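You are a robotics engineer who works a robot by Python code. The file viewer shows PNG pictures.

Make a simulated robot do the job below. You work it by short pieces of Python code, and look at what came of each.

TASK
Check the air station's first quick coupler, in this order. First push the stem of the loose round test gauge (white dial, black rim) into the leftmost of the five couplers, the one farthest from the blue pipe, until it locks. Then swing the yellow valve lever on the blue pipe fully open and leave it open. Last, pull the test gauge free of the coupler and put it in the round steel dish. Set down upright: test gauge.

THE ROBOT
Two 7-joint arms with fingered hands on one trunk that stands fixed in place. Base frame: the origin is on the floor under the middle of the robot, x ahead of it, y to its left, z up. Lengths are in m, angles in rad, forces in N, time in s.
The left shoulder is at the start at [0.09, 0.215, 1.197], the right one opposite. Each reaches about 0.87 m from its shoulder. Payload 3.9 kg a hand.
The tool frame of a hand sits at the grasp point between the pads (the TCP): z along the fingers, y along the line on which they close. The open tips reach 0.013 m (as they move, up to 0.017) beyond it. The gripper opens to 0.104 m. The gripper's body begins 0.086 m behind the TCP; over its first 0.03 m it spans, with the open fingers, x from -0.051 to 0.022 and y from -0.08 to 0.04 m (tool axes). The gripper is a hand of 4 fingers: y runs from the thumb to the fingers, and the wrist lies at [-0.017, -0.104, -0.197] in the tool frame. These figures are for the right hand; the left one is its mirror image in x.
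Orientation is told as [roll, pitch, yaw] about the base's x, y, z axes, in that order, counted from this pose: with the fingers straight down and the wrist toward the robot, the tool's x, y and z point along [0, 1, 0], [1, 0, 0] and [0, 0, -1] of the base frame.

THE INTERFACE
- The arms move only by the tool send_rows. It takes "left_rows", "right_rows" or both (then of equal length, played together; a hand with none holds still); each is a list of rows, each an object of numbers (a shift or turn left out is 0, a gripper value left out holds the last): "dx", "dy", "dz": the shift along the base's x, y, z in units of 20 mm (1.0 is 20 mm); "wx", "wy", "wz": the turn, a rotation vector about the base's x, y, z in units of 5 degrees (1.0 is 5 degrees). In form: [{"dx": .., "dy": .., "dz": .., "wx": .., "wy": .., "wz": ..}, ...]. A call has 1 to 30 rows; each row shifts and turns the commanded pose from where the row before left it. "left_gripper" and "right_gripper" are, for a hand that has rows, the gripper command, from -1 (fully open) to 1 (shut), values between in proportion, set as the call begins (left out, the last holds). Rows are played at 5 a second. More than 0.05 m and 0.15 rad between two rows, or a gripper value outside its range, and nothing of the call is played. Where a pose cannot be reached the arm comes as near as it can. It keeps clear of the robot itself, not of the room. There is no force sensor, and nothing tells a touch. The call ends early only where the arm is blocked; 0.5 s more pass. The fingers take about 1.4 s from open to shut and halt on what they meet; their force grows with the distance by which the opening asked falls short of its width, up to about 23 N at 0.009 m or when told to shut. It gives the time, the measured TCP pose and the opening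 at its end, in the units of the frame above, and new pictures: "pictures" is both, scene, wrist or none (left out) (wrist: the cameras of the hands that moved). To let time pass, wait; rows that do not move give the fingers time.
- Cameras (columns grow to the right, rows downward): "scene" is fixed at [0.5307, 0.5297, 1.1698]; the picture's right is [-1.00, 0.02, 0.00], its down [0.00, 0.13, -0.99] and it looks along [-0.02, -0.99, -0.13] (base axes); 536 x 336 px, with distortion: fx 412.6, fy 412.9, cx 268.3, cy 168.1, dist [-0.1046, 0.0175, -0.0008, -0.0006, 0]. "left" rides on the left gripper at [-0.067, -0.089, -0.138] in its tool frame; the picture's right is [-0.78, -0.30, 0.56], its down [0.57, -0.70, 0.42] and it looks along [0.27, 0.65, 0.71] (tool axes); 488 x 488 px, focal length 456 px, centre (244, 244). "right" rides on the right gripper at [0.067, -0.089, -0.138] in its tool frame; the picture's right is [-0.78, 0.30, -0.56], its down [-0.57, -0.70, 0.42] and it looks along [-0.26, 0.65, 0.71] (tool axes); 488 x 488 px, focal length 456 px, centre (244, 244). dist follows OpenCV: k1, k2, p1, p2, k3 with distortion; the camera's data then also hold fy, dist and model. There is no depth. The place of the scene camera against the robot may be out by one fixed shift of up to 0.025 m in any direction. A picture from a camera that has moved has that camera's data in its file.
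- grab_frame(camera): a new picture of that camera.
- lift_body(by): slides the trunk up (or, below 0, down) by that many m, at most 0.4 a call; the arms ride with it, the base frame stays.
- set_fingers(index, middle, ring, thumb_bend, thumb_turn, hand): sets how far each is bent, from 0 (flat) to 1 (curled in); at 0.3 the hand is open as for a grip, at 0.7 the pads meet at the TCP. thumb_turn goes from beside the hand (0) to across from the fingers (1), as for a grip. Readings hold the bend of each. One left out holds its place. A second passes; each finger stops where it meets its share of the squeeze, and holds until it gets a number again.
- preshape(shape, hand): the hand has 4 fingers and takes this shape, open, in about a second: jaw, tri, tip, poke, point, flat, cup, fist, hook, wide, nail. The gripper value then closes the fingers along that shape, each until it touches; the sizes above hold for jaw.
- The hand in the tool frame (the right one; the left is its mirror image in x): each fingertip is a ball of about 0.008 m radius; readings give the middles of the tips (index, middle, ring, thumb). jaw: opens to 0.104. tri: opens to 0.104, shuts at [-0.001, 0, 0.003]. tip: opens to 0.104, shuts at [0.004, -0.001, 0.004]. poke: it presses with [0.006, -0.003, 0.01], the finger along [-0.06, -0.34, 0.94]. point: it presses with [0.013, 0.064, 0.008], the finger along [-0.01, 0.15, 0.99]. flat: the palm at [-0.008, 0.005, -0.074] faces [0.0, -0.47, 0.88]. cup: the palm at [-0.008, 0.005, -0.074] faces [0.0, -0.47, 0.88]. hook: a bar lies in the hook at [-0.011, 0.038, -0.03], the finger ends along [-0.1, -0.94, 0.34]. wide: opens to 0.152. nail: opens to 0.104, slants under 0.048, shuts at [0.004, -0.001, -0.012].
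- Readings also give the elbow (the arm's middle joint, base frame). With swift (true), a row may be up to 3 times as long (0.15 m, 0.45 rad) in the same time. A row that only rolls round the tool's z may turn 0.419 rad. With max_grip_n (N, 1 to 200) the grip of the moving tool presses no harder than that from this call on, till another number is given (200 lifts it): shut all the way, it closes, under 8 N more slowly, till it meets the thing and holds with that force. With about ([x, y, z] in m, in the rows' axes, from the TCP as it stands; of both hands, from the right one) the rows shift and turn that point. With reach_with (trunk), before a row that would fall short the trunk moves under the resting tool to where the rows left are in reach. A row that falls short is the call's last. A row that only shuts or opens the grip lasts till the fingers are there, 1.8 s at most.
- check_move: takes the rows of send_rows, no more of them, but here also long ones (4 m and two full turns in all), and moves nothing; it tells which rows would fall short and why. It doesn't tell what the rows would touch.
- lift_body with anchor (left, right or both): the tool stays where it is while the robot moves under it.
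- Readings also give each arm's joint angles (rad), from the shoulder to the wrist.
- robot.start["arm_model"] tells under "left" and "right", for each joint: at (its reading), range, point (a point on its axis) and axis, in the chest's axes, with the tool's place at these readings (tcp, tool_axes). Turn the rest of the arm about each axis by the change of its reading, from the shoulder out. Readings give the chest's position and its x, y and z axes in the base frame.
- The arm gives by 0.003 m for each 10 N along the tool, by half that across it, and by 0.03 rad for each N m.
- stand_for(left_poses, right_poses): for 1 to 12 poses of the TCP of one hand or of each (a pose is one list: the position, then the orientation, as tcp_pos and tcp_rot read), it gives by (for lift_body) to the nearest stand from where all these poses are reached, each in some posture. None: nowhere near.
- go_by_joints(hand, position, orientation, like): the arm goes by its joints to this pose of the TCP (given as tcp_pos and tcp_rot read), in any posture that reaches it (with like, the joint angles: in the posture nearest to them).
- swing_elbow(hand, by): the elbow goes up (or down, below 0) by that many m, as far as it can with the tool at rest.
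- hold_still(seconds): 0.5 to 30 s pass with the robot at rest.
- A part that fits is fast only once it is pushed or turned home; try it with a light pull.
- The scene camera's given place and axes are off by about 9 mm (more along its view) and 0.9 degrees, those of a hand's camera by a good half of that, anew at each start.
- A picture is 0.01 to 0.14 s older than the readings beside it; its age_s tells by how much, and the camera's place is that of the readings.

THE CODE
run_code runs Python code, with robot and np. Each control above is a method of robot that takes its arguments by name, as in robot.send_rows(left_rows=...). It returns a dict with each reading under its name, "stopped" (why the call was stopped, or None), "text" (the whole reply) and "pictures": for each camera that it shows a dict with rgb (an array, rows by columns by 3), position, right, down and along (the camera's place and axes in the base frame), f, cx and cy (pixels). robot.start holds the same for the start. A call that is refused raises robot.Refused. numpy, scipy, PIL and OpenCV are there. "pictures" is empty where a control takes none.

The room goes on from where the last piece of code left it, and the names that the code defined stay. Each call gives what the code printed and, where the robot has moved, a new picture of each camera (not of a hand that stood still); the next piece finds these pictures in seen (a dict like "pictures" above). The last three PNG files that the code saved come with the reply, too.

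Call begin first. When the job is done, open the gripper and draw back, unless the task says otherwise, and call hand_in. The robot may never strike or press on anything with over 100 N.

Request:
begin()

```text
The code runs in /workdir/runs/start0.
time: 0.0
left_tcp_pos: [0.5696, -0.0027, 1.1953]
left_tcp_rot: [0.001, 0.001, 0.001]
left_width: 0.1034
left_shape: jaw
left_bend: [0.3, 0.3, 0.3, 0.3, 0.98]
left_fingertips: [[-0.0118, 0.0598, 0.0035], [0.0108, 0.0597, 0.0045], [0.0348, 0.0601, -0.0002], [0.0004, -0.0601, 0.0011]]
left_joint angles: [1.822, 0.869, -1.134, 1.494, -1.775, 1.559, -2.129]
left_elbow: [0.3367, 0.3215, 1.3096]
right_tcp_pos: [0.3681, -0.4821, 1.1347]
right_tcp_rot: [0.0, 0.0, 0.0]
right_width: 0.1037
right_shape: jaw
right_bend: [0.3, 0.3, 0.3, 0.3, 0.98]
right_fingertips: [[0.0119, 0.0587, 0.0029], [-0.0111, 0.0599, 0.0037], [-0.0351, 0.0591, -0.0001], [-0.0007, -0.0604, 0.0012]]
right_joint angles: [-0.117, 1.025, 0.972, 2.278, 1.374, -1.913, 0.227]
right_elbow: [0.0616, -0.4825, 1.0436]
trunk travel left (down, up): [-0.625, 0.315]
chest position: [0.0013, -0.0001, 1.1722]
chest axes: [[1.0, 0.0, -0.0002], [0.0, 1.0, 0.0001], [0.0002, -0.0001, 1.0]]
at 0 s; pictures: scene, right, left
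```

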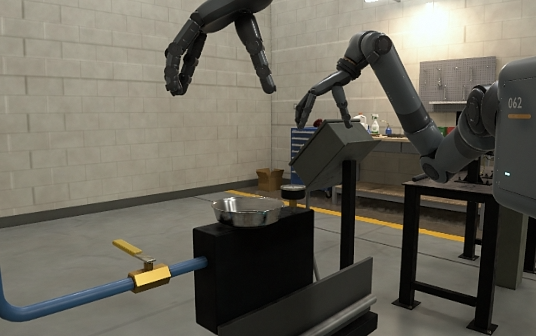

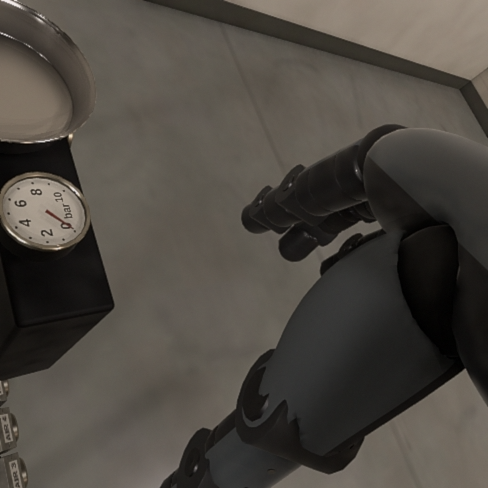

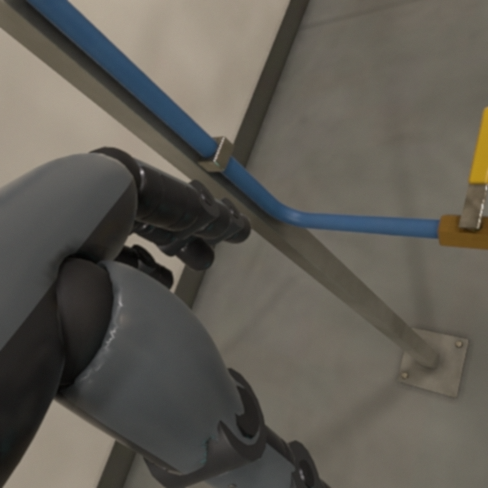

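```python
import cv2, pickle
from PIL import Image
print(robot.start.keys())
for k,p in robot.start['pictures'].items():
    print(k,{a:b for a,b in p.items() if a!='rgb'})
print(robot.start['arm_model'])
def save(img,name,s=2,box=None):
    if box: img=img[box[1]:box[3],box[0]:box[2]]
    im=Image.fromarray(img); im=im.resize((int(im.width*s),int(im.height*s)),Image.LANCZOS); im.save(name)
save(robot.start['pictures']['scene']['rgb'],'a.png',3)
```

```text
dict_keys(['stopped', 'text', 'time', 'left_tcp_pos', 'left_tcp_rot', 'left_width', 'left_shape', 'left_bend', 'left_fingertips', 'left_joint angles', 'left_elbow', 'right_tcp_pos', 'right_tcp_rot', 'right_width', 'right_shape', 'right_bend', 'right_fingertips', 'right_joint angles', 'right_elbow', 'trunk travel left (down, up)', 'chest position', 'chest axes', 'pictures', 'arm_model'])
scene {'position': array([0.5307, 0.5297, 1.1698]), 'right': array([-0.9998,  0.0189,  0.    ]), 'down': array([ 0.0025,  0.1318, -0.9913]), 'along': array([-0.0188, -0.9911, -0.1318]), 'f': 412.6, 'cx': 268.3, 'cy': 168.1, 'fy': 412.9, 'dist': array([-0.1046,  0.0175, -0.0008, -0.0006,  0.    ]), 'model': 'radial', 'age_s': 0.082}
right {'position': array([ 0.2786, -0.4149,  1.2709]), 'right': array([ 0.2961, -0.7754,  0.5578]), 'down': array([-0.7018, -0.5728, -0.4236]), 'along': array([ 0.6479, -0.2659, -0.7138]), 'f': 456.3, 'cx': 244.0, 'cy': 244.0, 'age_s': 0.033}
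left {'position': array([ 0.4803, -0.0703,  1.3329]), 'right': array([-0.2965, -0.7757, -0.5572]), 'down': array([-0.7008,  0.5731, -0.4249]), 'along': array([ 0.6489,  0.2644, -0.7135]), 'f': 456.3, 'cx': 244.0, 'cy': 244.0, 'age_s': 0.031}
{'left': {'at': [1.82177, 0.86987, -1.13411, 1.4933, -1.7757, 1.5584, -2.12878], 'range': [[-1.15192, 2.96706], [-0.40143, 2.56563], [-2.56563, 2.56563], [0.03491, 2.51327], [-2.86234, 2.86234], [-2.00713, 2.00713], [-3.00197, 3.00197]], 'point': [[0.0698, 0.1537, 0.0001], [0.0897, 0.2156, 0.0246], [0.1605, 0.255, 0.0557], [0.3365, 0.3204, 0.1368], [0.4069, 0.2434, 0.1806], [0.4649, 0.0143, 0.2208], [0.498, 0.0143, 0.1768]], 'axis': [[0.0, -0.9554, -0.2954], [-0.2485, -0.2861, 0.9254], [-0.8155, -0.4537, -0.3593], [0.4462, -0.0976, -0.8896], [-0.4305, 0.8481, -0.309], [0.6774, 0.5298, 0.5103], [-0.6018, 0.0001, 0.7987]], 'slides': [False, False, False, False, False, False, False], 'tcp': [0.5694, -0.0026, 0.0242], 'tool_axes': [[-0.0002, 1.0, -0.0003], [1.0, 0.0002, -0.0001], [-0.0001, -0.0003, -1.0]]}, 'right': {'at': [-0.11624, 1.02503, 0.97145, 2.27713, 1.37323, -1.91323, 0.22707], 'range': [[-1.15192, 2.96706], [-0.40143, 2.56563], [-2.56563, 2.56563], [0.03491, 2.51327], [-2.86234, 2.86234], [-2.00713, 2.00713], [-3.00197, 3.00197]], 'point': [[0.0698, -0.1534, 0.0001], [0.0674, -0.2229, 0.0002], [0.0599, -0.2969, -0.0444], [0.061, -0.483, -0.1294], [0.1289, -0.4878, -0.0392], [0.263, -0.4986, 0.1594], [0.2961, -0.4986, 0.1154]], 'axis': [[0.0, -0.9553, 0.2956], [-0.9933, 0.0343, 0.1106], [-0.0867, -0.8533, -0.5142], [-0.7769, -0.2652, 0.5711], [0.5307, 0.2122, 0.8205], [0.1798, -0.9743, 0.1357], [0.602, -0.0001, -0.7985]], 'slides': [False, False, False, False, False, False, False], 'tcp': [0.3675, -0.4819, -0.0372], 'tool_axes':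 [[0.0, 1.0, -0.0001], [1.0, 0.0, 0.0002], [0.0002, -0.0001, -1.0]]}}
at 0 s; pictures: a.png
```

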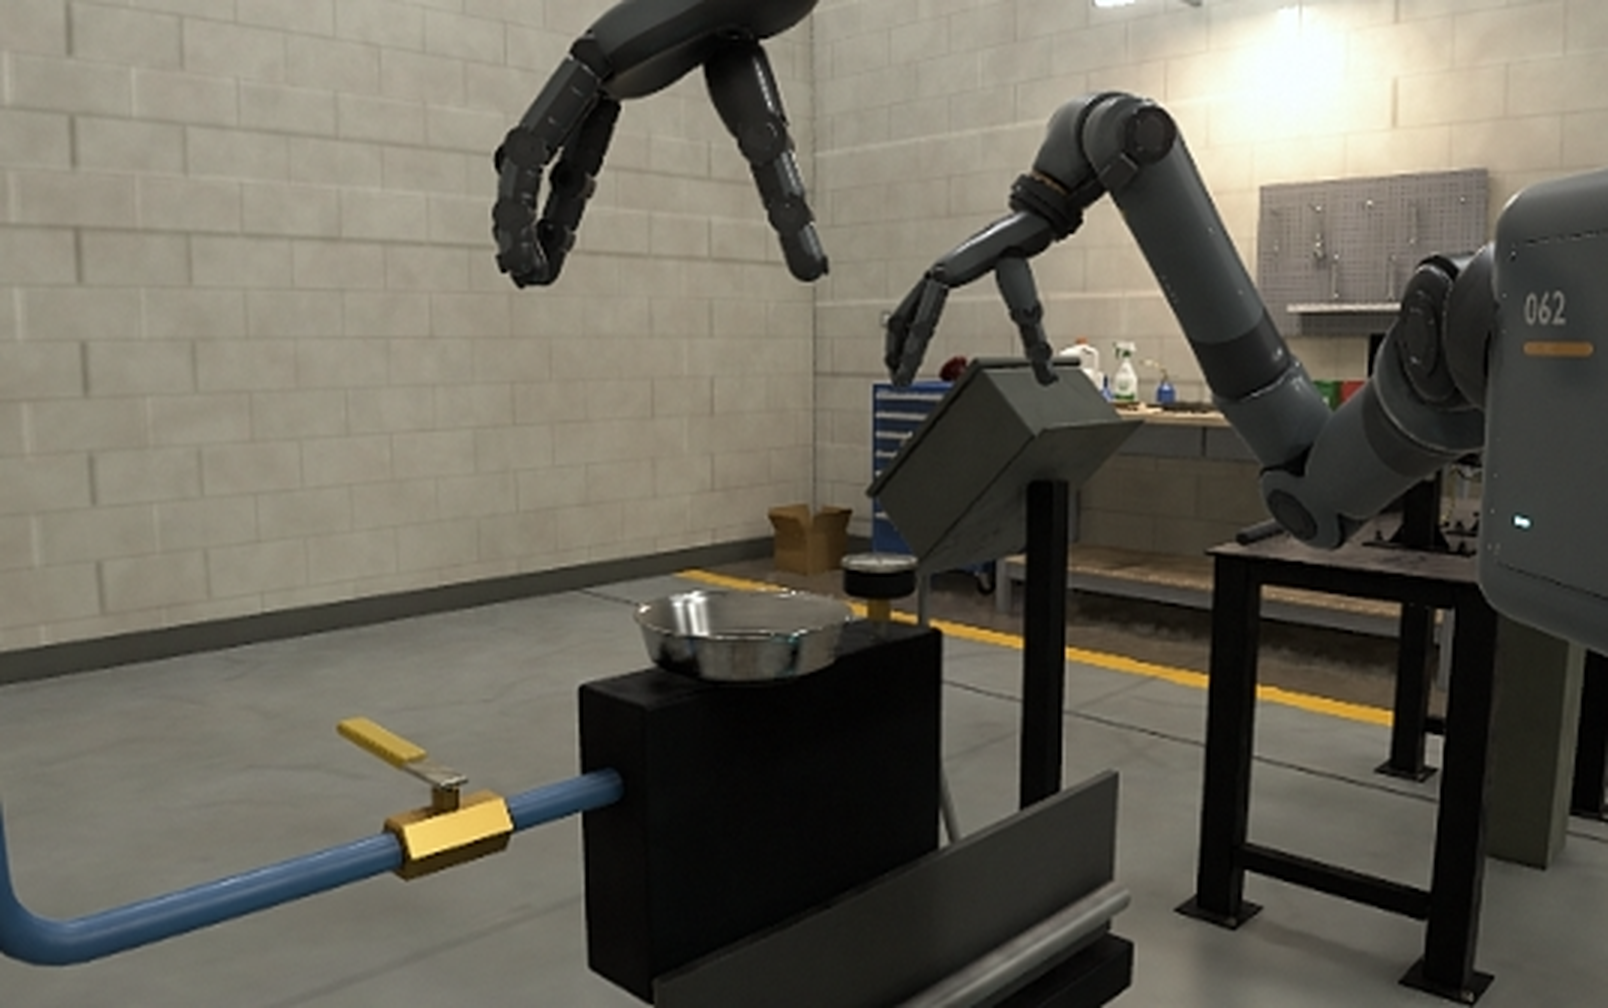

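```python
from scipy.spatial.transform import Rotation as Rot
np.set_printoptions(precision=4,suppress=True,linewidth=150)
R0=np.array([[0,1,0],[1,0,0],[0,0,-1.]]).T
def rpy2R(r): return Rot.from_euler('xyz',r).as_matrix()@R0
def R2rpy(R): return Rot.from_matrix(R@R0.T).as_euler('xyz')
def ray(p,u,v):
    if 'dist' in p:
        K=np.array([[p['f'],0,p['cx']],[0,p.get('fy',p['f']),p['cy']],[0,0,1]])
        x,y=cv2.undistortPoints(np.array([[[u,v]]],float),K,np.array(p['dist']))[0,0]
    else: x,y=(u-p['cx'])/p['f'],(v-p['cy'])/p['f']
    d=x*p['right']+y*p['down']+p['along']
    return np.array(p['position']),d/np.linalg.norm(d)
def proj(p,X):
    d=np.array(X)-p['position']; c=np.array([d@p['right'],d@p['down'],d@p['along']])
    x,y=c[0]/c[2],c[1]/c[2]
    if 'dist' in p:
        k1,k2,p1,p2,k3=p['dist']; r2=x*x+y*y; k=1+k1*r2+k2*r2*r2+k3*r2**3
        x,y=x*k+2*p1*x*y+p2*(r2+2*x*x), y*k+p1*(r2+2*y*y)+2*p2*x*y
    return np.array([p['f']*x+p['cx'],p.get('fy',p['f'])*y+p['cy']])
def tri(*obs):
    A=np.zeros((3,3));b=np.zeros(3);rs=[]
    for p,u,v in obs:
        o,d=ray(p,u,v);M=np.eye(3)-np.outer(d,d);A+=M;b+=M@o;rs.append((M,o))
    X=np.linalg.solve(A,b)
    return X,[round(float(np.linalg.norm(M@(X-o))),4) for M,o in rs]
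def onz(p,u,v,z):
    o,d=ray(p,u,v);return o+d*(z-o[2])/d[2]
P0=robot.start['pictures']
print(tri((P0['scene'],293,187.5),(P0['right'],45,211)))
print(tri((P0['scene'],149,260),(P0['left'],473,220)))
for z in (0.95,1.0,1.03,1.05): print(z,onz(P0['scene'],247,203,z))
save(P0['right']['rgb'],'a.png',2);save(P0['left']['rgb'],'b.png',2)
```

```text
(array([ 0.4522, -0.3824,  1.0009]), [0.0066, 0.0066])
(array([ 0.7144, -0.1359,  0.9222]), [0.0061, 0.0061])
0.95 [ 0.5644 -0.4699  0.95  ]
1.0 [ 0.5567 -0.2425  1.    ]
1.03 [ 0.5521 -0.1061  1.03  ]
1.05 [ 0.5491 -0.0151  1.05  ]
at 0 s; pictures: a.png, b.png
```

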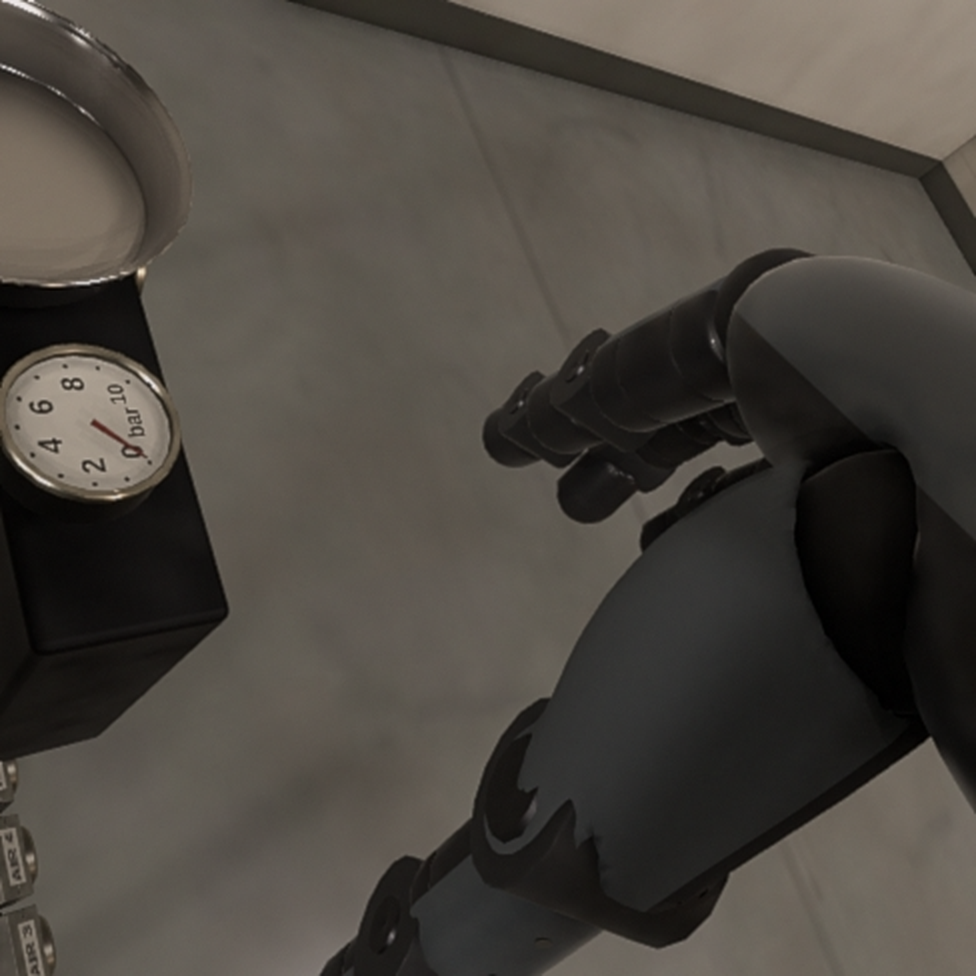

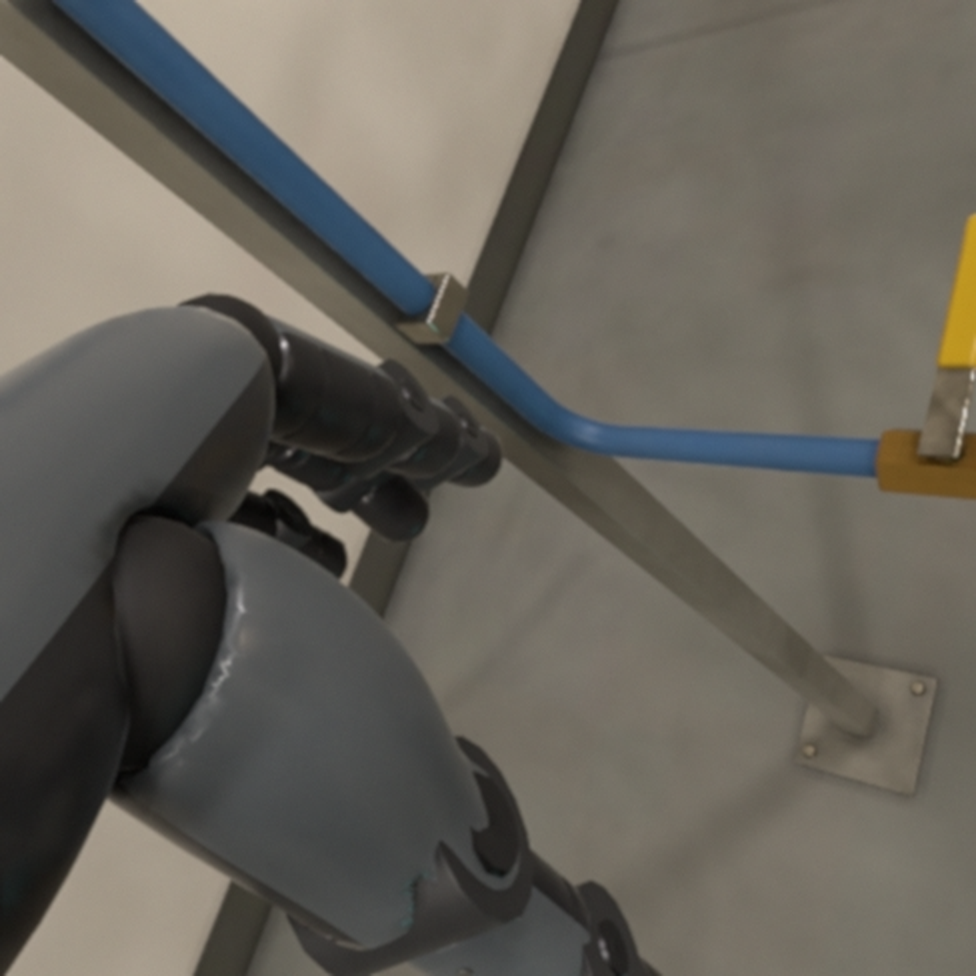

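```python
AM=robot.start['arm_model']
S=dict(robot.start)
def upd(r):
    for k,v in r.items():
        if k not in('pictures',): S[k]=v
    if r.get('stopped'): print('STOPPED',r['stopped'])
    return r
def pose(h): return np.array(S[h+'_tcp_pos']),rpy2R(S[h+'_tcp_rot'])
def fk(h,q,chest=None):
    m=AM[h];R=np.eye(3);t=np.zeros(3);pts=[]
    for i in range(7):
        a=np.array(m['axis'][i]);a=a/np.linalg.norm(a);p=np.array(m['point'][i])
        pts.append(R@p+t)
        Ri=Rot.from_rotvec(a*(q[i]-m['at'][i])).as_matrix()
        t=R@(p-Ri@p)+t;R=R@Ri
    c=np.array(S['chest position']) if chest is None else np.array(chest)
    return R@np.array(m['tcp'])+t+c, R@np.array(m['tool_axes']).T, np.array(pts)+c
from scipy.optimize import least_squares
def ik(h,p,R,q0=None,chest=None,n=1,margin=0.05):
    rg=np.array(AM[h]['range']);lo=rg[:,0]+margin;hi=rg[:,1]-margin
    out=[]
    rng=np.random.default_rng(0)
    for k in range(n):
        qs=np.array(S[h+'_joint angles'] if q0 is None else q0) if k==0 else rng.uniform(lo,hi)
        qs=np.clip(qs,lo+1e-3,hi-1e-3)
        def f(q):
            a,b,_=fk(h,q,chest)
            return np.r_[(a-p)*5,Rot.from_matrix(b@R.T).as_rotvec(),0.003*(q-qs)]
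        s=least_squares(f,qs,bounds=(lo,hi),max_nfev=60)
        out.append((float(np.linalg.norm(s.fun[:6])),s.x))
    out.sort(key=lambda a:a[0])
    return out if n>1 else out[0]
def mkrows(p0,R0_,p1,R1,step=0.03,ang=0.12,n=None):
    d=np.array(p1)-p0;w=Rot.from_matrix(R1@R0_.T).as_rotvec()
    if n is None: n=max(1,int(np.ceil(max(np.linalg.norm(d)/step,np.linalg.norm(w)/ang))))
    d=d/n/0.02;w=np.degrees(w)/n/5
    return [dict(dx=float(d[0]),dy=float(d[1]),dz=float(d[2]),wx=float(w[0]),wy=float(w[1]),wz=float(w[2])) for _ in range(n)]
def move(h,p=None,R=None,step=0.03,ang=0.12,g=None,pics=None,**kw):
    p0,Ra=pose(h)
    p=p0 if p is None else np.array(p,float);R=Ra if R is None else R
    rows=mkrows(p0,Ra,p,R,step,ang)
    for i in range(0,len(rows),30):
        a={h+'_rows':rows[i:i+30]}
        if g is not None:a[h+'_gripper']=g
        if pics:a['pictures']=pics
        r=upd(robot.send_rows(**a,**kw))
        if r['stopped']:break
    p1,R1=pose(h)
    print(h,'at',p1,np.round(S[h+'_tcp_rot'],3),'err',np.round((p1-p)*1000,1),round(np.degrees(Rot.from_matrix(R1@R.T).magnitude()),2),'w',S[h+'_width'],'q',S[h+'_joint angles'])
    return r
def chk(h,p,R):
    p0,Ra=pose(h)
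    rows=mkrows(p0,Ra,p,R,0.05,0.15)
    if len(rows)>30: rows=mkrows(p0,Ra,p,R,n=30)
    r=robot.check_move(**{h+'_rows':rows});return r['text']
print(tri((P0['scene'],313,210),(P0['right'],17,326)))
for z in (0.95,0.96):
    print([onz(P0['right'],u,v,z) for u,v in [(114,306),(17,326),(68,140)]])
    print([onz(P0['scene'],u,v,z) for u,v in [(193.5,229),(216,236),(313,210)]])
print(fk('right',S['right_joint angles'])[:2])
```

```text
(array([ 0.4012, -0.4111,  0.9428]), [0.0072, 0.0072])
[array([ 0.4401, -0.4573,  0.95  ]), array([ 0.3912, -0.4098,  0.95  ]), array([ 0.546 , -0.3518,  0.95  ])]
[array([ 0.6598, -0.2387,  0.95  ]), array([ 0.6117, -0.1928,  0.95  ]), array([ 0.4106, -0.392 ,  0.95  ])]
[array([ 0.4351, -0.4559,  0.96  ]), array([ 0.3877, -0.41  ,  0.96  ]), array([ 0.5377, -0.3537,  0.96  ])]
[array([ 0.6539, -0.2037,  0.96  ]), array([ 0.608, -0.16 ,  0.96 ]), array([ 0.416, -0.35 ,  0.96 ])]
(array([ 0.3687, -0.4818,  1.135 ]), array([[-0.0007,  1.    ,  0.0002],
       [ 1.    ,  0.0007, -0.0004],
       [-0.0004,  0.0002, -1.    ]]))
at 0 s; pictures: none, as the robot has not moved
```

```python
def camtool(h):
    p=P0[h];t=np.array(robot.start[h+'_tcp_pos']);R=rpy2R(robot.start[h+'_tcp_rot'])
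    C=np.array([p['right'],p['down'],p['along']]).T
    return R.T@(p['position']-t),R.T@C
CT={h:camtool(h) for h in('left','right')}
print(CT)
def lookpose(h,cam,tgt,roll,px=(150,170)):
    # tool pose with camera at cam, target at pixel px
    d=np.array(tgt)-cam;d/=np.linalg.norm(d)
    c=np.array([(px[0]-244)/456.3,(px[1]-244)/456.3,1]);c/=np.linalg.norm(c)
    dt=CT[h][1]@c
    Ra=Rot.align_vectors([d],[R0@dt])[0].as_matrix()@R0
    R=Rot.from_rotvec(d*roll).as_matrix()@Ra
    return np.array(cam)-R@CT[h][0],R
for roll in np.radians(np.arange(-90,91,30)):
    p,R=lookpose('right',np.array([0.36,-0.56,1.25]),[0.33,-0.5,0.78],roll)
    e,q=ik('right',p,R)
    print(round(np.degrees(roll)),p,np.degrees(R2rpy(R)).round(),round(e,3),q,fk('right',q)[2][3])
```

```text
{'left': (array([-0.0674, -0.0895, -0.1376]), array([[-0.776 ,  0.5734,  0.263 ],
       [-0.2967, -0.6998,  0.6499],
       [ 0.5567,  0.4262,  0.7131]])), 'right': (array([ 0.0672, -0.0895, -0.1362]), array([[-0.7754, -0.5728, -0.2659],
       [ 0.2961, -0.7018,  0.6479],
       [-0.5578,  0.4236,  0.7138]]))}
-90 [ 0.4158 -0.5627  1.0828] [ 5. 35. 96.] 0.0 [ 0.1279  1.6095  0.2104  1.7227  1.71   -1.9571 -1.3973] [ 0.1115 -0.5104  1.1939]
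-60 [ 0.3951 -0.5925  1.0803] [ 9. 38. 69.] 0.0 [ 0.223   1.6526  0.0559  1.5619  1.7144 -1.9571 -1.018 ] [ 0.1182 -0.5085  1.2058]
-30 [ 0.3622 -0.6081  1.0804] [12. 41. 40.] 0.0 [ 0.1142  1.699   0.1061  1.4578  1.7565 -1.9571 -0.6194] [ 0.1082 -0.5083  1.216 ]
0 [ 0.326  -0.6054  1.0831] [12. 45. 11.] 0.0 [-0.3212  1.719   0.4991  1.4374  1.819  -1.9571 -0.1708] [ 0.0801 -0.5086  1.2236]
30 [ 0.2962 -0.585   1.0876] [  8.  49. -21.] 0.0 [-0.8244  1.6451  0.9977  1.5302  1.8752 -1.9571  0.3468] [ 0.0374 -0.5073  1.226 ]
60 [ 0.2807 -0.5525  1.0927] [  2.  51. -56.] 0.0 [-1.0351  1.5052  1.2474  1.7108  1.9299 -1.9571  0.9289] [-0.0079 -0.5017  1.2193]
90 [ 0.2838 -0.5164  1.0971] [ -4.  50. -90.] 0.0 [-1.0531  1.3766  1.3435  1.9098  1.9731 -1.9571  1.5612] [-0.0404 -0.4944  1.2032]
at 0 s; pictures: none, as the robot has not moved
```

```python
p=np.array([0.37,-0.45,1.24]);R=rpy2R([0,0,np.radians(-60)])
print(chk('right',p,R))
move('right',[0.368,-0.46,1.22])
move('right',p,R)
```

```text
every row is in reach
right fingertips at the last pose, as now bent (base frame): [[0.41, -0.495, 1.237], [0.39, -0.507, 1.236], [0.369, -0.518, 1.24], [0.34, -0.398, 1.239]]
right at [ 0.3679 -0.4607  1.2207] [0.    0.001 0.   ] err [-0.1 -0.7  0.7] 0.06 w 0.1037 q [-0.264, 1.367, 1.162, 2.157, 1.656, -1.833, 0.372]
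right at [ 0.3697 -0.4482  1.2394] [ 0.003  0.002 -1.046] err [-0.3  1.8 -0.6] 0.22 w 0.1037 q [-0.792, 1.676, 1.471, 2.238, 1.468, -2.014, 1.457]
at 3 s; pictures: scene, right
```

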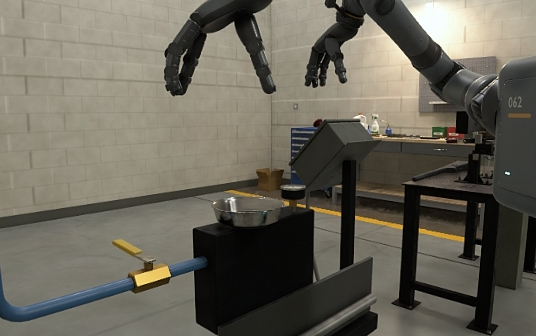

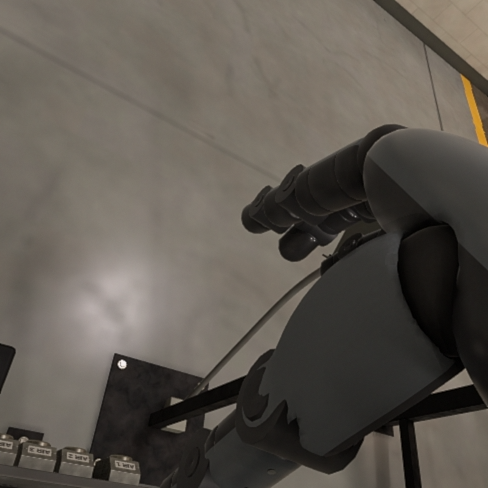

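```python
P1=dict(seen)
p=P1['right']
print(onz(p,155,420,0),onz(p,115,353,0))
b=onz(p,155,420,0)
o,d=ray(P1['scene'],348,162);print(o+d*(b[1]-o[1])/d[1])
for u,v in [(290,164),(324,120),(381,141),(307,188),(360,120)]:
    o,d=ray(P1['scene'],u,v);print(o+d*(b[1]-o[1])/d[1])
save(p['rgb'],'a.png',5,(0,340,240,488))
save(P1['scene']['rgb'],'b.png',4,(180,100,420,336))
```

```text
[ 0.2066 -0.9563  0.    ] [ 0.4446 -0.951   0.    ]
[ 0.2111 -0.9563  0.9939]
[ 0.4236 -0.9563  0.987 ]
[ 0.302  -0.9563  1.1462]
[ 0.0908 -0.9563  1.0708]
[ 0.3605 -0.9563  0.8982]
[ 0.1707 -0.9563  1.1467]
at 3 s; pictures: a.png, b.png
```

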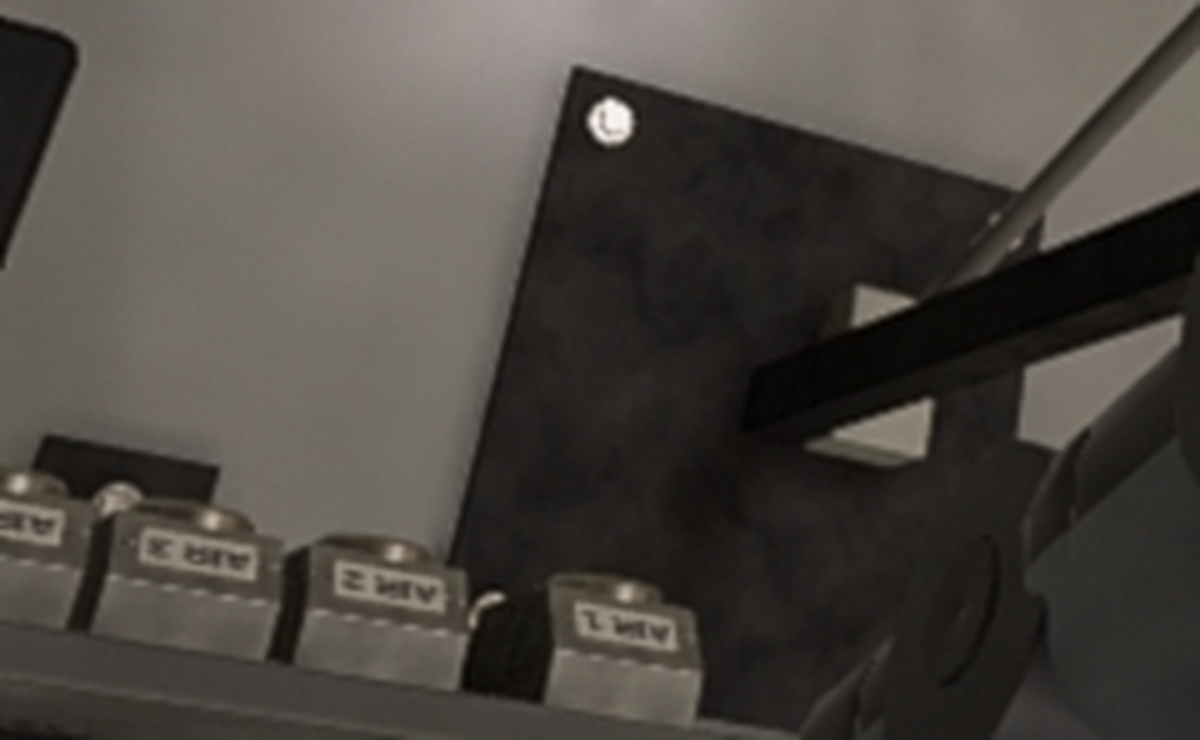

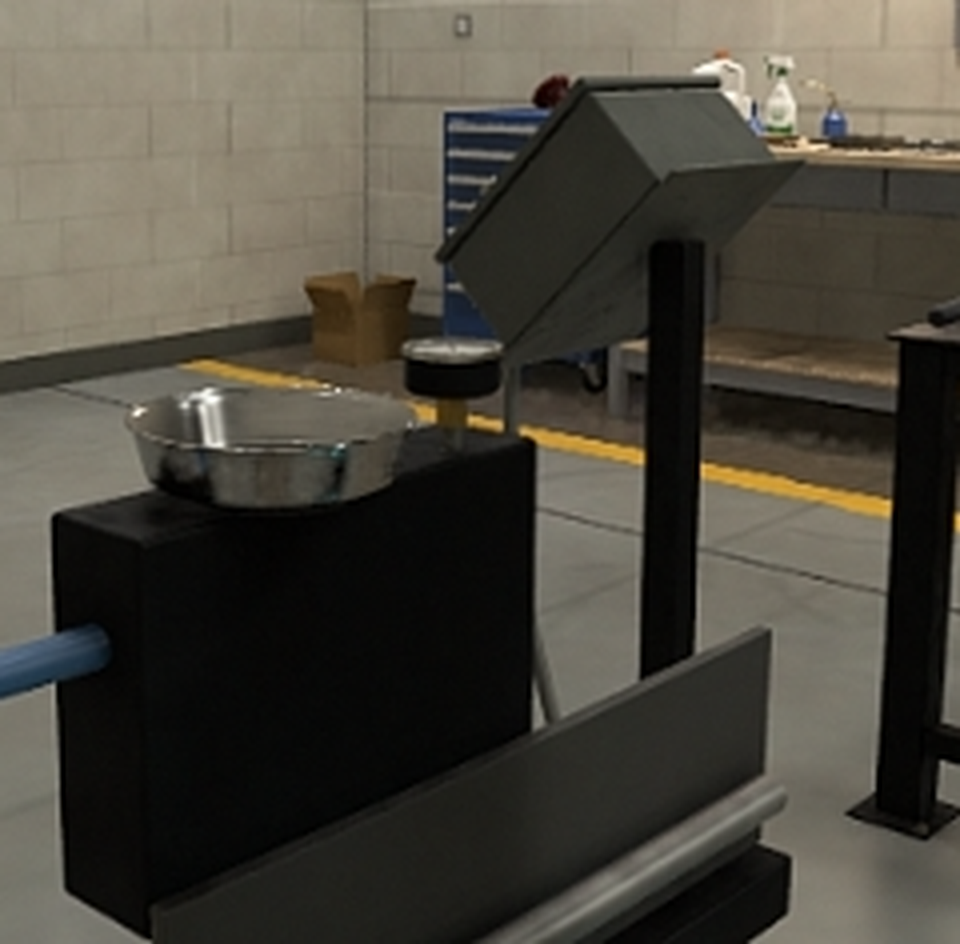

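```python
print(tri((P1['right'],39,451),(P0['right'],19,476)),tri((P1['right'],125,465),(P1['scene'],360,280)))
print(tri((P1['right'],2,443),(P0['right'],9,430)))
for roll in np.radians(np.arange(-150,91,30)):
    p,R=lookpose('right',np.array([0.48,-0.64,1.16]),[0.33,-0.5,0.78],roll)
    e,q=ik('right',p,R)
    print(round(np.degrees(roll)),p,np.degrees(R2rpy(R)).round(),round(e,3),q,fk('right',q)[2][3],fk('right',q)[2][5])
```

```text
(array([ 0.3517, -0.5019,  0.6533]), [0.0029, 0.0029]) (array([ 0.2605, -0.5701,  0.7021]), [0.0111, 0.0111])
(array([ 0.3867, -0.4657,  0.6608]), [0.0014, 0.0014])
-150 [ 0.4728 -0.5371  1.017 ] [ -9.  16. 153.] 0.213 [-0.9803  2.5156  0.3153  1.0494  2.8123 -1.6293  2.952 ] [ 0.2187 -0.4136  1.3236] [ 0.4974 -0.6024  1.2304]
-120 [ 0.4883 -0.5656  1.0004] [  5.  15. 131.] 0.555 [ 1.4847  0.9934 -2.5156  0.2128  2.8123 -1.9571  2.952 ] [ 0.3206 -0.3949  1.2008] [ 0.5581 -0.6511  1.2028]
-90 [ 0.4866 -0.5999  0.9885] [ 19.  19. 108.] 0.222 [-1.1019  2.5156  0.4928  1.0506  2.5994 -1.4848 -2.0526] [ 0.2281 -0.4152  1.3084] [ 0.5208 -0.5817  1.2118]
-60 [ 0.468  -0.6309  0.9844] [31. 28. 86.] 0.328 [-1.1019  2.5156  0.4111  1.0305  2.6097 -1.445  -1.6177] [ 0.227  -0.417   1.3072] [ 0.5064 -0.6032  1.2074]
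-30 [ 0.4376 -0.6504  0.9892] [39. 40. 64.] 0.38 [-1.1019  2.5156  0.3146  0.989   2.6563 -1.4577 -1.1874] [ 0.2255 -0.4191  1.3058] [ 0.4872 -0.6302  1.2083]
0 [ 0.4035 -0.653   1.0017] [41. 54. 39.] 0.37 [-1.1019  2.4883  0.2521  0.9458  2.6941 -1.5233 -0.7285] [ 0.2189 -0.4259  1.3038] [ 0.4634 -0.659   1.2128]
30 [ 0.3749 -0.6381  1.0185] [28. 67.  1.] 0.291 [-1.1019  2.4236  0.2604  0.9114  2.6942 -1.6334 -0.2238] [ 0.2054 -0.438   1.3005] [ 0.4383 -0.6856  1.2176]
60 [ 0.3594 -0.6096  1.0351] [-11.  70. -62.] 0.156 [-1.1019  2.3834  0.2697  0.8839  2.7288 -1.7507  0.293 ] [ 0.1968 -0.445   1.2982] [ 0.4215 -0.7014  1.22  ]
90 [ 0.3611 -0.5753  1.0471] [ -36.   60. -111.] 0.001 [-1.1019  2.336   0.3663  0.8924  2.7093 -1.8505  0.8626] [ 0.1879 -0.4514  1.2965] [ 0.4214 -0.7009  1.2215]
at 3 s; pictures: none, as the robot has not moved
```

```python
p,R=lookpose('right',np.array([0.40,-0.60,1.2]),[0.31,-0.53,0.70],np.radians(20),px=(140,200))
print(p,np.degrees(R2rpy(R)));print(ik('right',p,R))
print(chk('right',p,R))
```

```text
[ 0.3366 -0.6313  1.0385] [  9.8053  50.7334 -11.2026]
(0.00012479801038471974, array([ 0.1218,  1.6369,  0.0126,  1.2414,  1.7152, -1.9571,  0.0521]))
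every row is in reach
right fingertips at the last pose, as now bent (base frame): [[0.375, -0.627, 0.992], [0.368, -0.649, 0.988], [0.363, -0.673, 0.988], [0.299, -0.624, 1.084]]
at 3 s; pictures: scene
```

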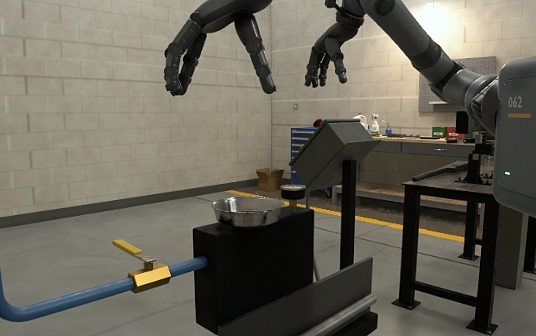

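```python
move('right',p+[0,0.01,0.02],R)
```

```text
right at [ 0.3365 -0.6209  1.0571] [ 0.165  0.879 -0.199] err [-0.1  0.4 -1.4] 0.44 w 0.1036 q [-0.84, 2.035, 0.578, 1.166, 2.162, -1.716, -0.044]
at 6 s; pictures: scene, right
```

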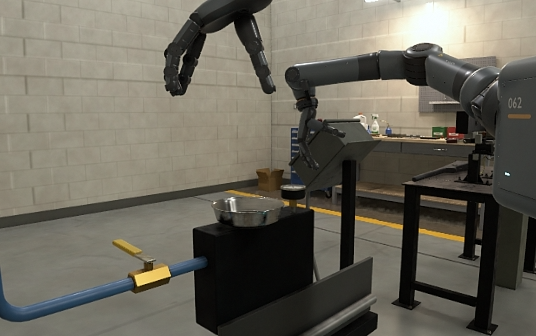

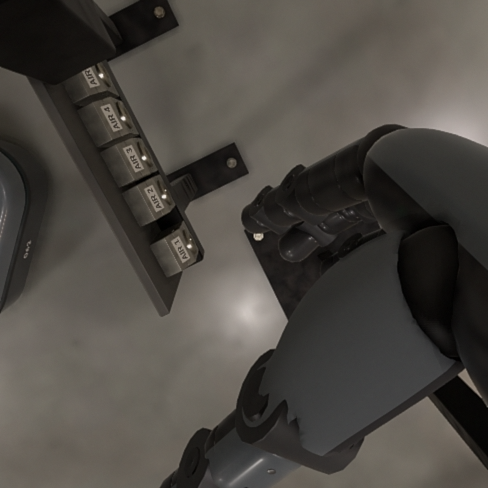

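```python
P2=dict(seen)
save(P2['right']['rgb'],'a.png',4,(20,40,260,330))
print(tri((P1['right'],125,465),(P2['right'],181,249)))
print(tri((P1['right'],39,451),(P2['right'],134,158),(P0['right'],19,476)))
print(tri((P2['right'],165,315),(P2['scene'],372,258)))
```

```text
(array([ 0.2673, -0.5795,  0.6816]), [0.0009, 0.0009])
(array([ 0.3507, -0.4967,  0.6787]), [0.0032, 0.0012, 0.0042])
(array([ 0.2125, -0.5873,  0.7609]), [0.0, 0.0])
at 6 s; pictures: a.png
```

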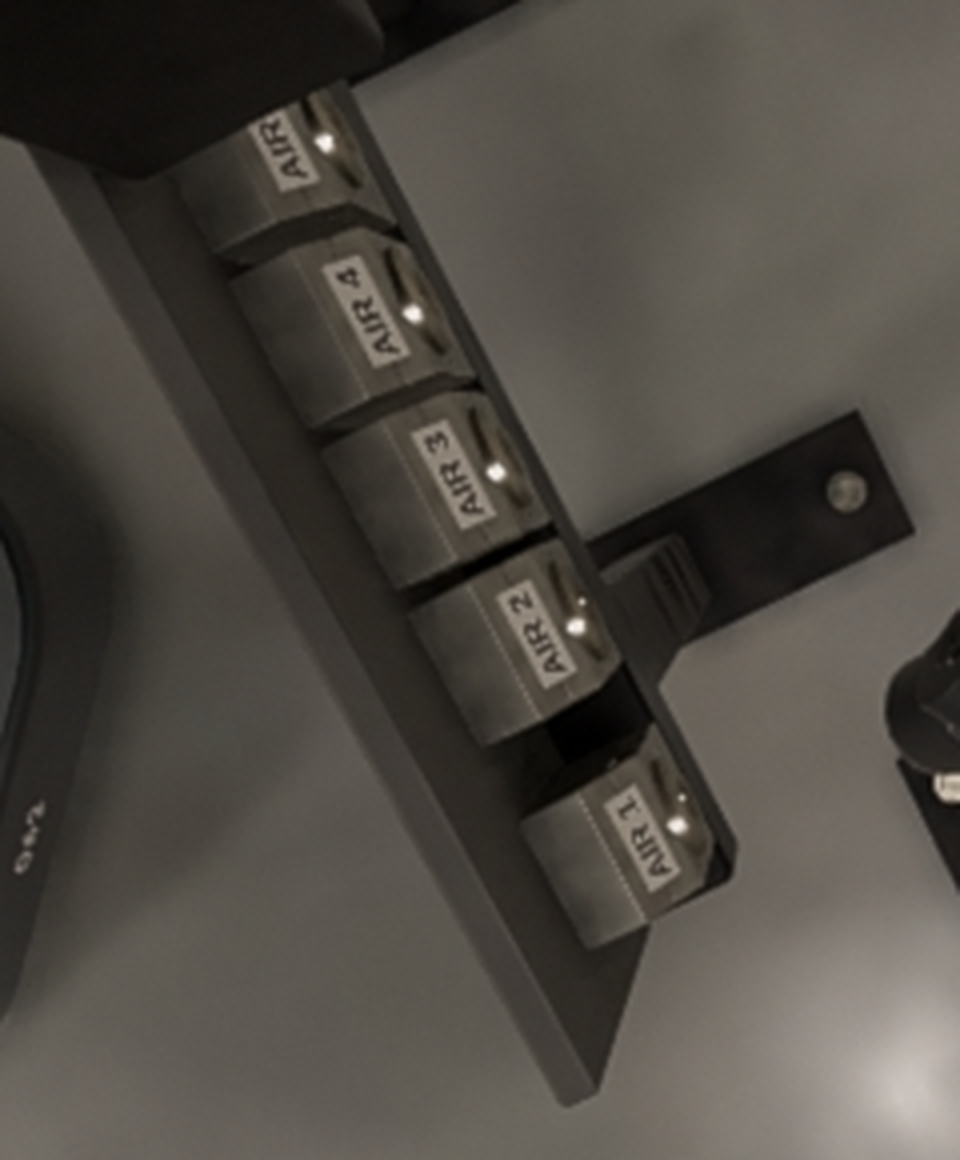

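```python
U=np.array([0.707,0.707,0]);F=np.array([0.707,-0.707,0]);Z=np.array([0,0,1.])
def handpts(h,p,R):
    pts=[[0.012,0.059,0.003],[-0.011,0.06,0.004],[-0.035,0.06,0],[0,-0.06,0.001],[0.015,0.065,-0.04],[-0.04,0.065,-0.04],[0.015,0.035,-0.09],[-0.04,0.035,-0.09],[0,-0.05,-0.04],[0,-0.04,-0.09],[0.015,-0.07,-0.12],[-0.04,-0.07,-0.12],[0.067,-0.089,-0.138],[-0.017,-0.104,-0.197]]
    pts=np.array(pts)
    if h=='left':pts=pts*[-1,1,1]
    return pts@R.T+p
def boxd(X,c,half):
    l=np.abs((np.atleast_2d(X)-c)@np.array([U,F,Z]).T)-half
    return np.linalg.norm(np.maximum(l,0),axis=1)+np.minimum(l.max(1),0)
OBS={'block':(np.array([0.525,-0.325,0.86]),[0.16,0.036,0.088]),'dish':(np.array([0.555,-0.29,0.97]),[0.075,0.075,0.022]),
 'gauge':(np.array([0.452,-0.385,0.975]),[0.03,0.03,0.03]),'plate':(np.array([0.39,-0.41,0.66]),[0.25,0.008,0.105]),
 'coup':(np.array([0.35,-0.48,0.66]),[0.16,0.03,0.03]),'box':(np.array([0.23,-0.97,1.0]),[0.2,0.2,0.16]),'post':(np.array([0.21,-0.956,0.5]),[0.03,0.03,0.5])}
def armpts(h,q,chest=None):
    J=fk(h,q,chest)[2]
    return np.vstack([np.linspace(J[2],J[3],6),np.linspace(J[3],J[4],3),np.linspace(J[4],J[5],6),J[6:7]])
def clear(h,p,R,q=None,chest=None):
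    hp=handpts(h,p,R);o={}
    for k,(c,hf) in OBS.items():
        d=boxd(hp,c,hf).min()-0.012
        if q is not None:d=min(d,boxd(armpts(h,q,chest),c,hf).min()-0.05)
        if d<0.08:o[k]=round(float(d),3)
    return o
for cam in ([0.38,-0.58,1.04],[0.30,-0.50,1.04]):
  for roll in np.radians(np.arange(-60,61,30)):
    p,R=lookpose('right',np.array(cam),[0.452,-0.385,0.97],roll,px=(130,140))
    e,q=ik('right',p,R)
    print(round(np.degrees(roll)),p,np.degrees(R2rpy(R)).round(),round(e,3),q,clear('right',p,R,q))
```

```text
-60 [ 0.5073 -0.4711  0.985 ] [-20. -26.  82.] 0.0 [ 0.0796  1.1749  0.335   1.3981  2.2025 -1.5443 -1.5681] {'block': 0.046, 'dish': 0.029, 'gauge': 0.016, 'box': 0.073}
-30 [ 0.49   -0.4784  0.947 ] [ 11. -26.  58.] 0.0 [ 0.1873  1.2876  0.0395  1.1996  2.3409 -1.552  -1.2478] {'block': 0.022, 'dish': 0.036, 'gauge': 0.027, 'box': 0.066}
0 [ 0.457  -0.4757  0.9205] [ 40. -15.  38.] 0.0 [ 0.1852  1.1279  0.1632  1.1333  2.1548 -1.7124 -0.7624] {'block': 0.006, 'dish': 0.057, 'gauge': 0.022, 'box': 0.069}
30 [ 0.4171 -0.4638  0.9128] [62.  3. 26.] 0.0 [ 0.0694  1.1461  0.1425  1.1585  2.2529 -1.7305 -0.3278] {'block': -0.014, 'dish': 0.079, 'gauge': 0.017, 'box': 0.051}
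60 [ 0.381  -0.4458  0.9257] [82. 23. 21.] 0.0 [-0.1373  1.2281  0.1369  1.2777  2.4532 -1.6792  0.1136] {'block': -0.04, 'gauge': 0.021, 'box': 0.034}
-60 [ 0.4706 -0.4695  1.0077] [-39. -18.  63.] 0.0 [-0.6155  1.0728  0.7527  2.0999  1.941  -0.8502 -1.3783] {'block': 0.057, 'dish': 0.051, 'gauge': 0.009}
-30 [ 0.4595 -0.4791  0.968 ] [-10. -26.  41.] 0.0 [-0.6103  1.1549  0.6731  1.9384  2.0723 -0.8793 -1.0335] {'block': 0.033, 'dish': 0.058, 'gauge': 0.022, 'box': 0.071}
0 [ 0.437  -0.4705  0.9331] [ 21. -22.  18.] 0.0 [-0.6322  1.199   0.5883  1.8306  2.2192 -0.9051 -0.7077] {'block': 0.008, 'dish': 0.07, 'gauge': 0.021, 'box': 0.054}
30 [ 0.4091 -0.4462  0.9124] [46. -9.  1.] 0.0 [-0.7028  1.2224  0.5258  1.7979  2.3822 -0.9076 -0.3803] {'block': -0.012, 'gauge': 0.011, 'box': 0.05}
60 [ 0.3833 -0.4126  0.9115] [ 67.  10. -10.] 0.0 [-0.8348  1.2546  0.5037  1.8381  2.5844 -0.8727 -0.0601] {'block': -0.042, 'gauge': 0.021, 'box': 0.059}
at 6 s; pictures: none, as the robot has not moved
```

```python
p,R=lookpose('right',np.array([0.29,-0.53,1.07]),[0.452,-0.385,0.97],np.radians(-30),px=(130,140))
e,q=ik('right',p,R);print(p,np.degrees(R2rpy(R)),e,q,clear('right',p,R,q))
def pathclear(h,p,R,n=8):
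    p0,Ra=pose(h);w=Rot.from_matrix(R@Ra.T).as_rotvec();q=S[h+'_joint angles']
    for t in np.linspace(0,1,n+1)[1:]:
        pt=p0+(p-p0)*t;Rt=Rot.from_rotvec(w*t).as_matrix()@Ra
        e,q=ik(h,pt,Rt,q);print(round(t,2),round(e,3),clear(h,pt,Rt,q))
pathclear('right',p,R);print(chk('right',p,R))
```

```text
[ 0.44   -0.5005  0.9823] [ -5.6478 -21.2488  42.8084] 1.9247792770656864e-05 [-0.6131  1.2213  0.7356  1.8406  2.1384 -1.0556 -1.0333] {'block': 0.043, 'gauge': 0.022, 'box': 0.047}
0.12 0.0 {}
0.25 0.0 {}
0.38 0.0 {'box': 0.072}
0.5 0.0 {'block': 0.079, 'box': 0.063}
0.62 0.0 {'block': 0.065, 'gauge': 0.073, 'box': 0.056}
0.75 0.0 {'block': 0.055, 'gauge': 0.053, 'box': 0.05}
0.88 0.0 {'block': 0.049, 'gauge': 0.036, 'box': 0.047}
1.0 0.0 {'block': 0.043, 'gauge': 0.022, 'box': 0.048}
every row is in reach
right fingertips at the last pose, as now bent (base frame): [[0.473, -0.455, 1.001], [0.489, -0.472, 1.002], [0.504, -0.491, 1.008], [0.399, -0.54, 0.961]]
at 6 s; pictures: scene
```

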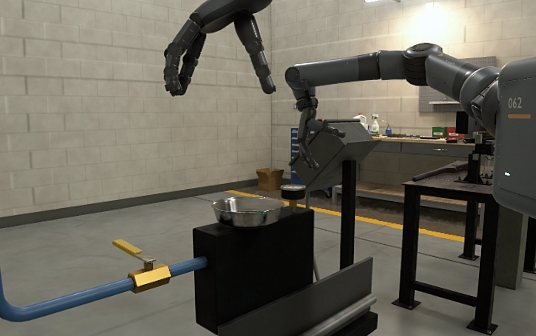

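```python
move('right',p+[-0.005,-0.005,0],R)
P3=robot.grab_frame(camera='right')
print(P3.keys())
```

```text
right at [ 0.4355 -0.5069  0.983 ] [-0.094 -0.367  0.748] err [ 0.5 -1.4  0.7] 0.36 w 0.1036 q [-0.492, 1.087, 0.756, 1.857, 1.995, -1.197, -0.969]
dict_keys(['stopped', 'text', 'taken', 'pictures'])
at 9 s; pictures: scene, right
```

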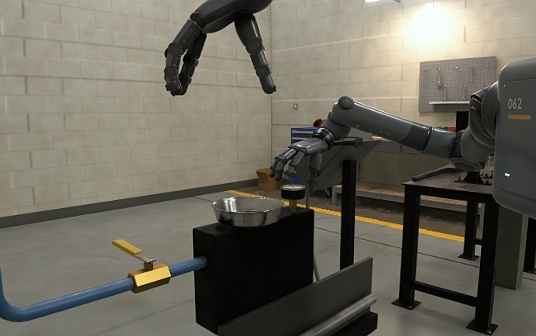

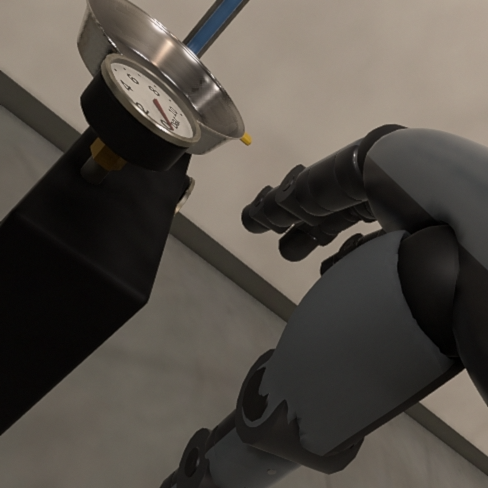

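```python
P3=dict(seen)
def gam(img,g=0.6): return (255*(img/255.)**g).astype(np.uint8)
save(gam(P3['right']['rgb']),'a.png',6,(60,30,220,220))
save(gam(P3['scene']['rgb']),'b.png',14,(265,170,325,225))
print(tri((P3['right'],152,99),(P0['right'],45,211)))
print(tri((P3['right'],148,301),(P0['right'],114,306)))
```

```text
(array([ 0.4504, -0.3804,  0.9909]), [0.0003, 0.0003])
(array([ 0.45  , -0.4601,  0.931 ]), [0.0004, 0.0004])
at 9 s; pictures: a.png, b.png
```

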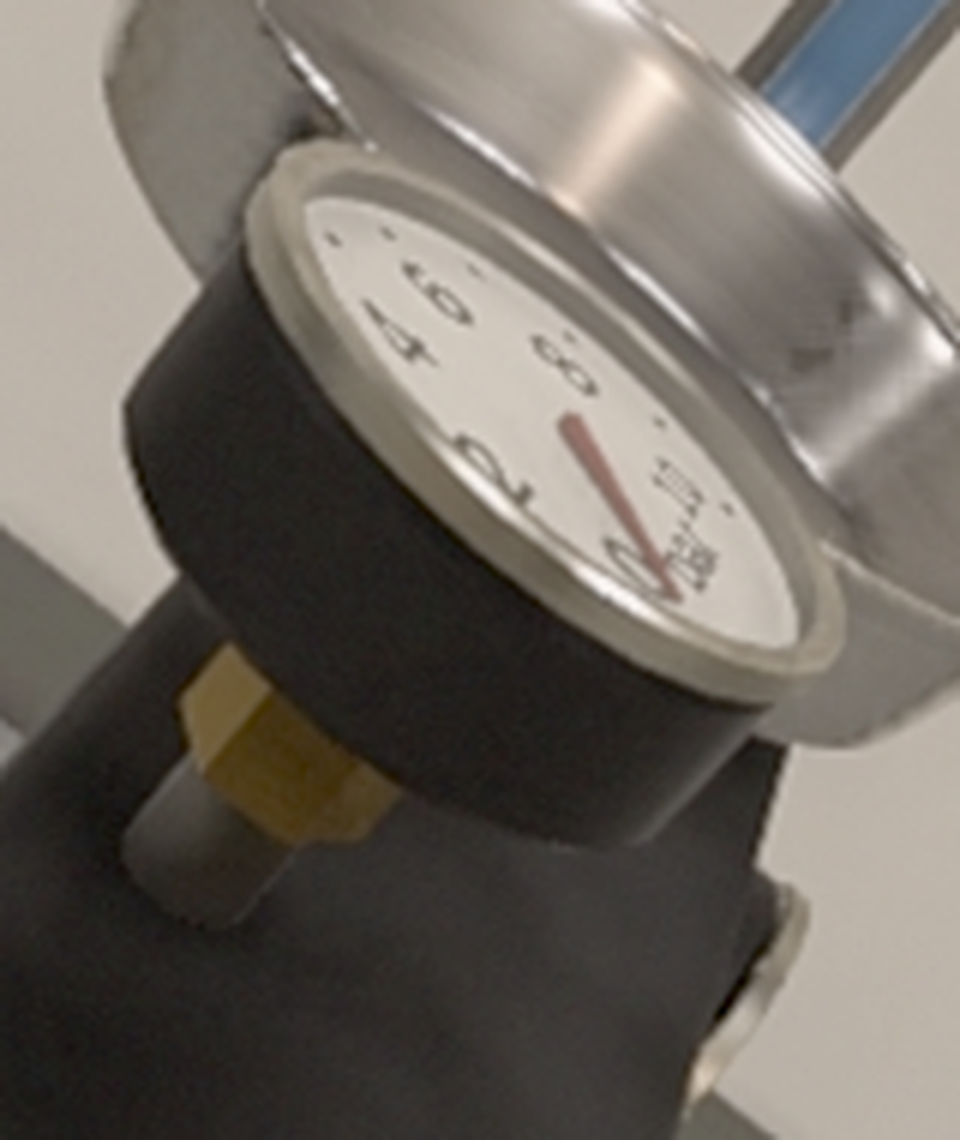

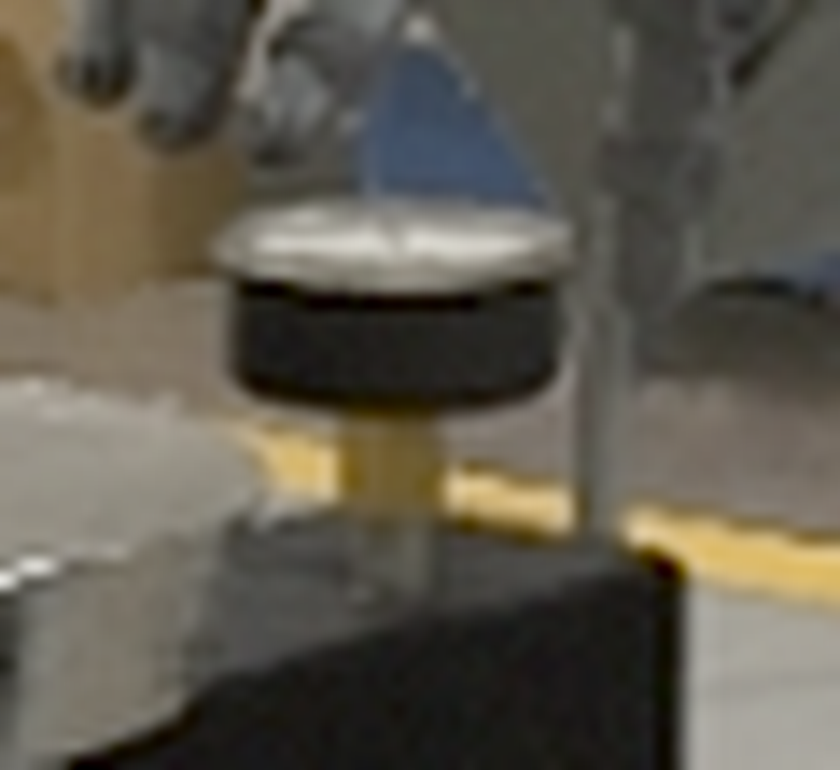

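```python
from PIL import ImageDraw
def circ(c,ax,r,n=48):
    ax=np.array(ax,float);ax/=np.linalg.norm(ax);a=np.cross(ax,[0.3,0.5,0.81]);a/=np.linalg.norm(a);b=np.cross(ax,a)
    t=np.linspace(0,2*np.pi,n+1)
    return np.array(c)+r*(np.outer(np.cos(t),a)+np.outer(np.sin(t),b))
def over(p,curves,name,s=4,box=None,g=0.6,pts=()):
    img=gam(p['rgb'],g);box=box or (0,0,img.shape[1],img.shape[0])
    im=Image.fromarray(img[box[1]:box[3],box[0]:box[2]]);im=im.resize((int(im.width*s),int(im.height*s)),Image.LANCZOS)
    d=ImageDraw.Draw(im);cols=['red','lime','cyan','yellow','magenta','orange']
    for i,c in enumerate(curves):
        uv=[tuple((proj(p,X)+0.5-box[:2])*s) for X in c];d.line(uv,fill=cols[i%6],width=1)
    for X in pts:
        u,v=(proj(p,X)+0.5-box[:2])*s;d.ellipse([u-3,v-3,u+3,v+3],outline='red')
    im.save(name)
GM=[(0.0,0.006),(0.016,0.006),(0.016,0.0095),(0.036,0.026),(0.056,0.026),(0.059,0.027)]
def gcurves(tip,ax): return [circ(np.array(tip)+np.array(ax)*h,ax,r) for h,r in GM]
tip=np.array([0.4504,-0.3804,0.934])
over(P3['right'],gcurves(tip,Z),'a.png',6,(60,30,220,220))
over(P0['right'],gcurves(tip,Z),'b.png',6,(0,150,130,290))
```

```text
at 9 s; pictures: a.png, b.png
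```

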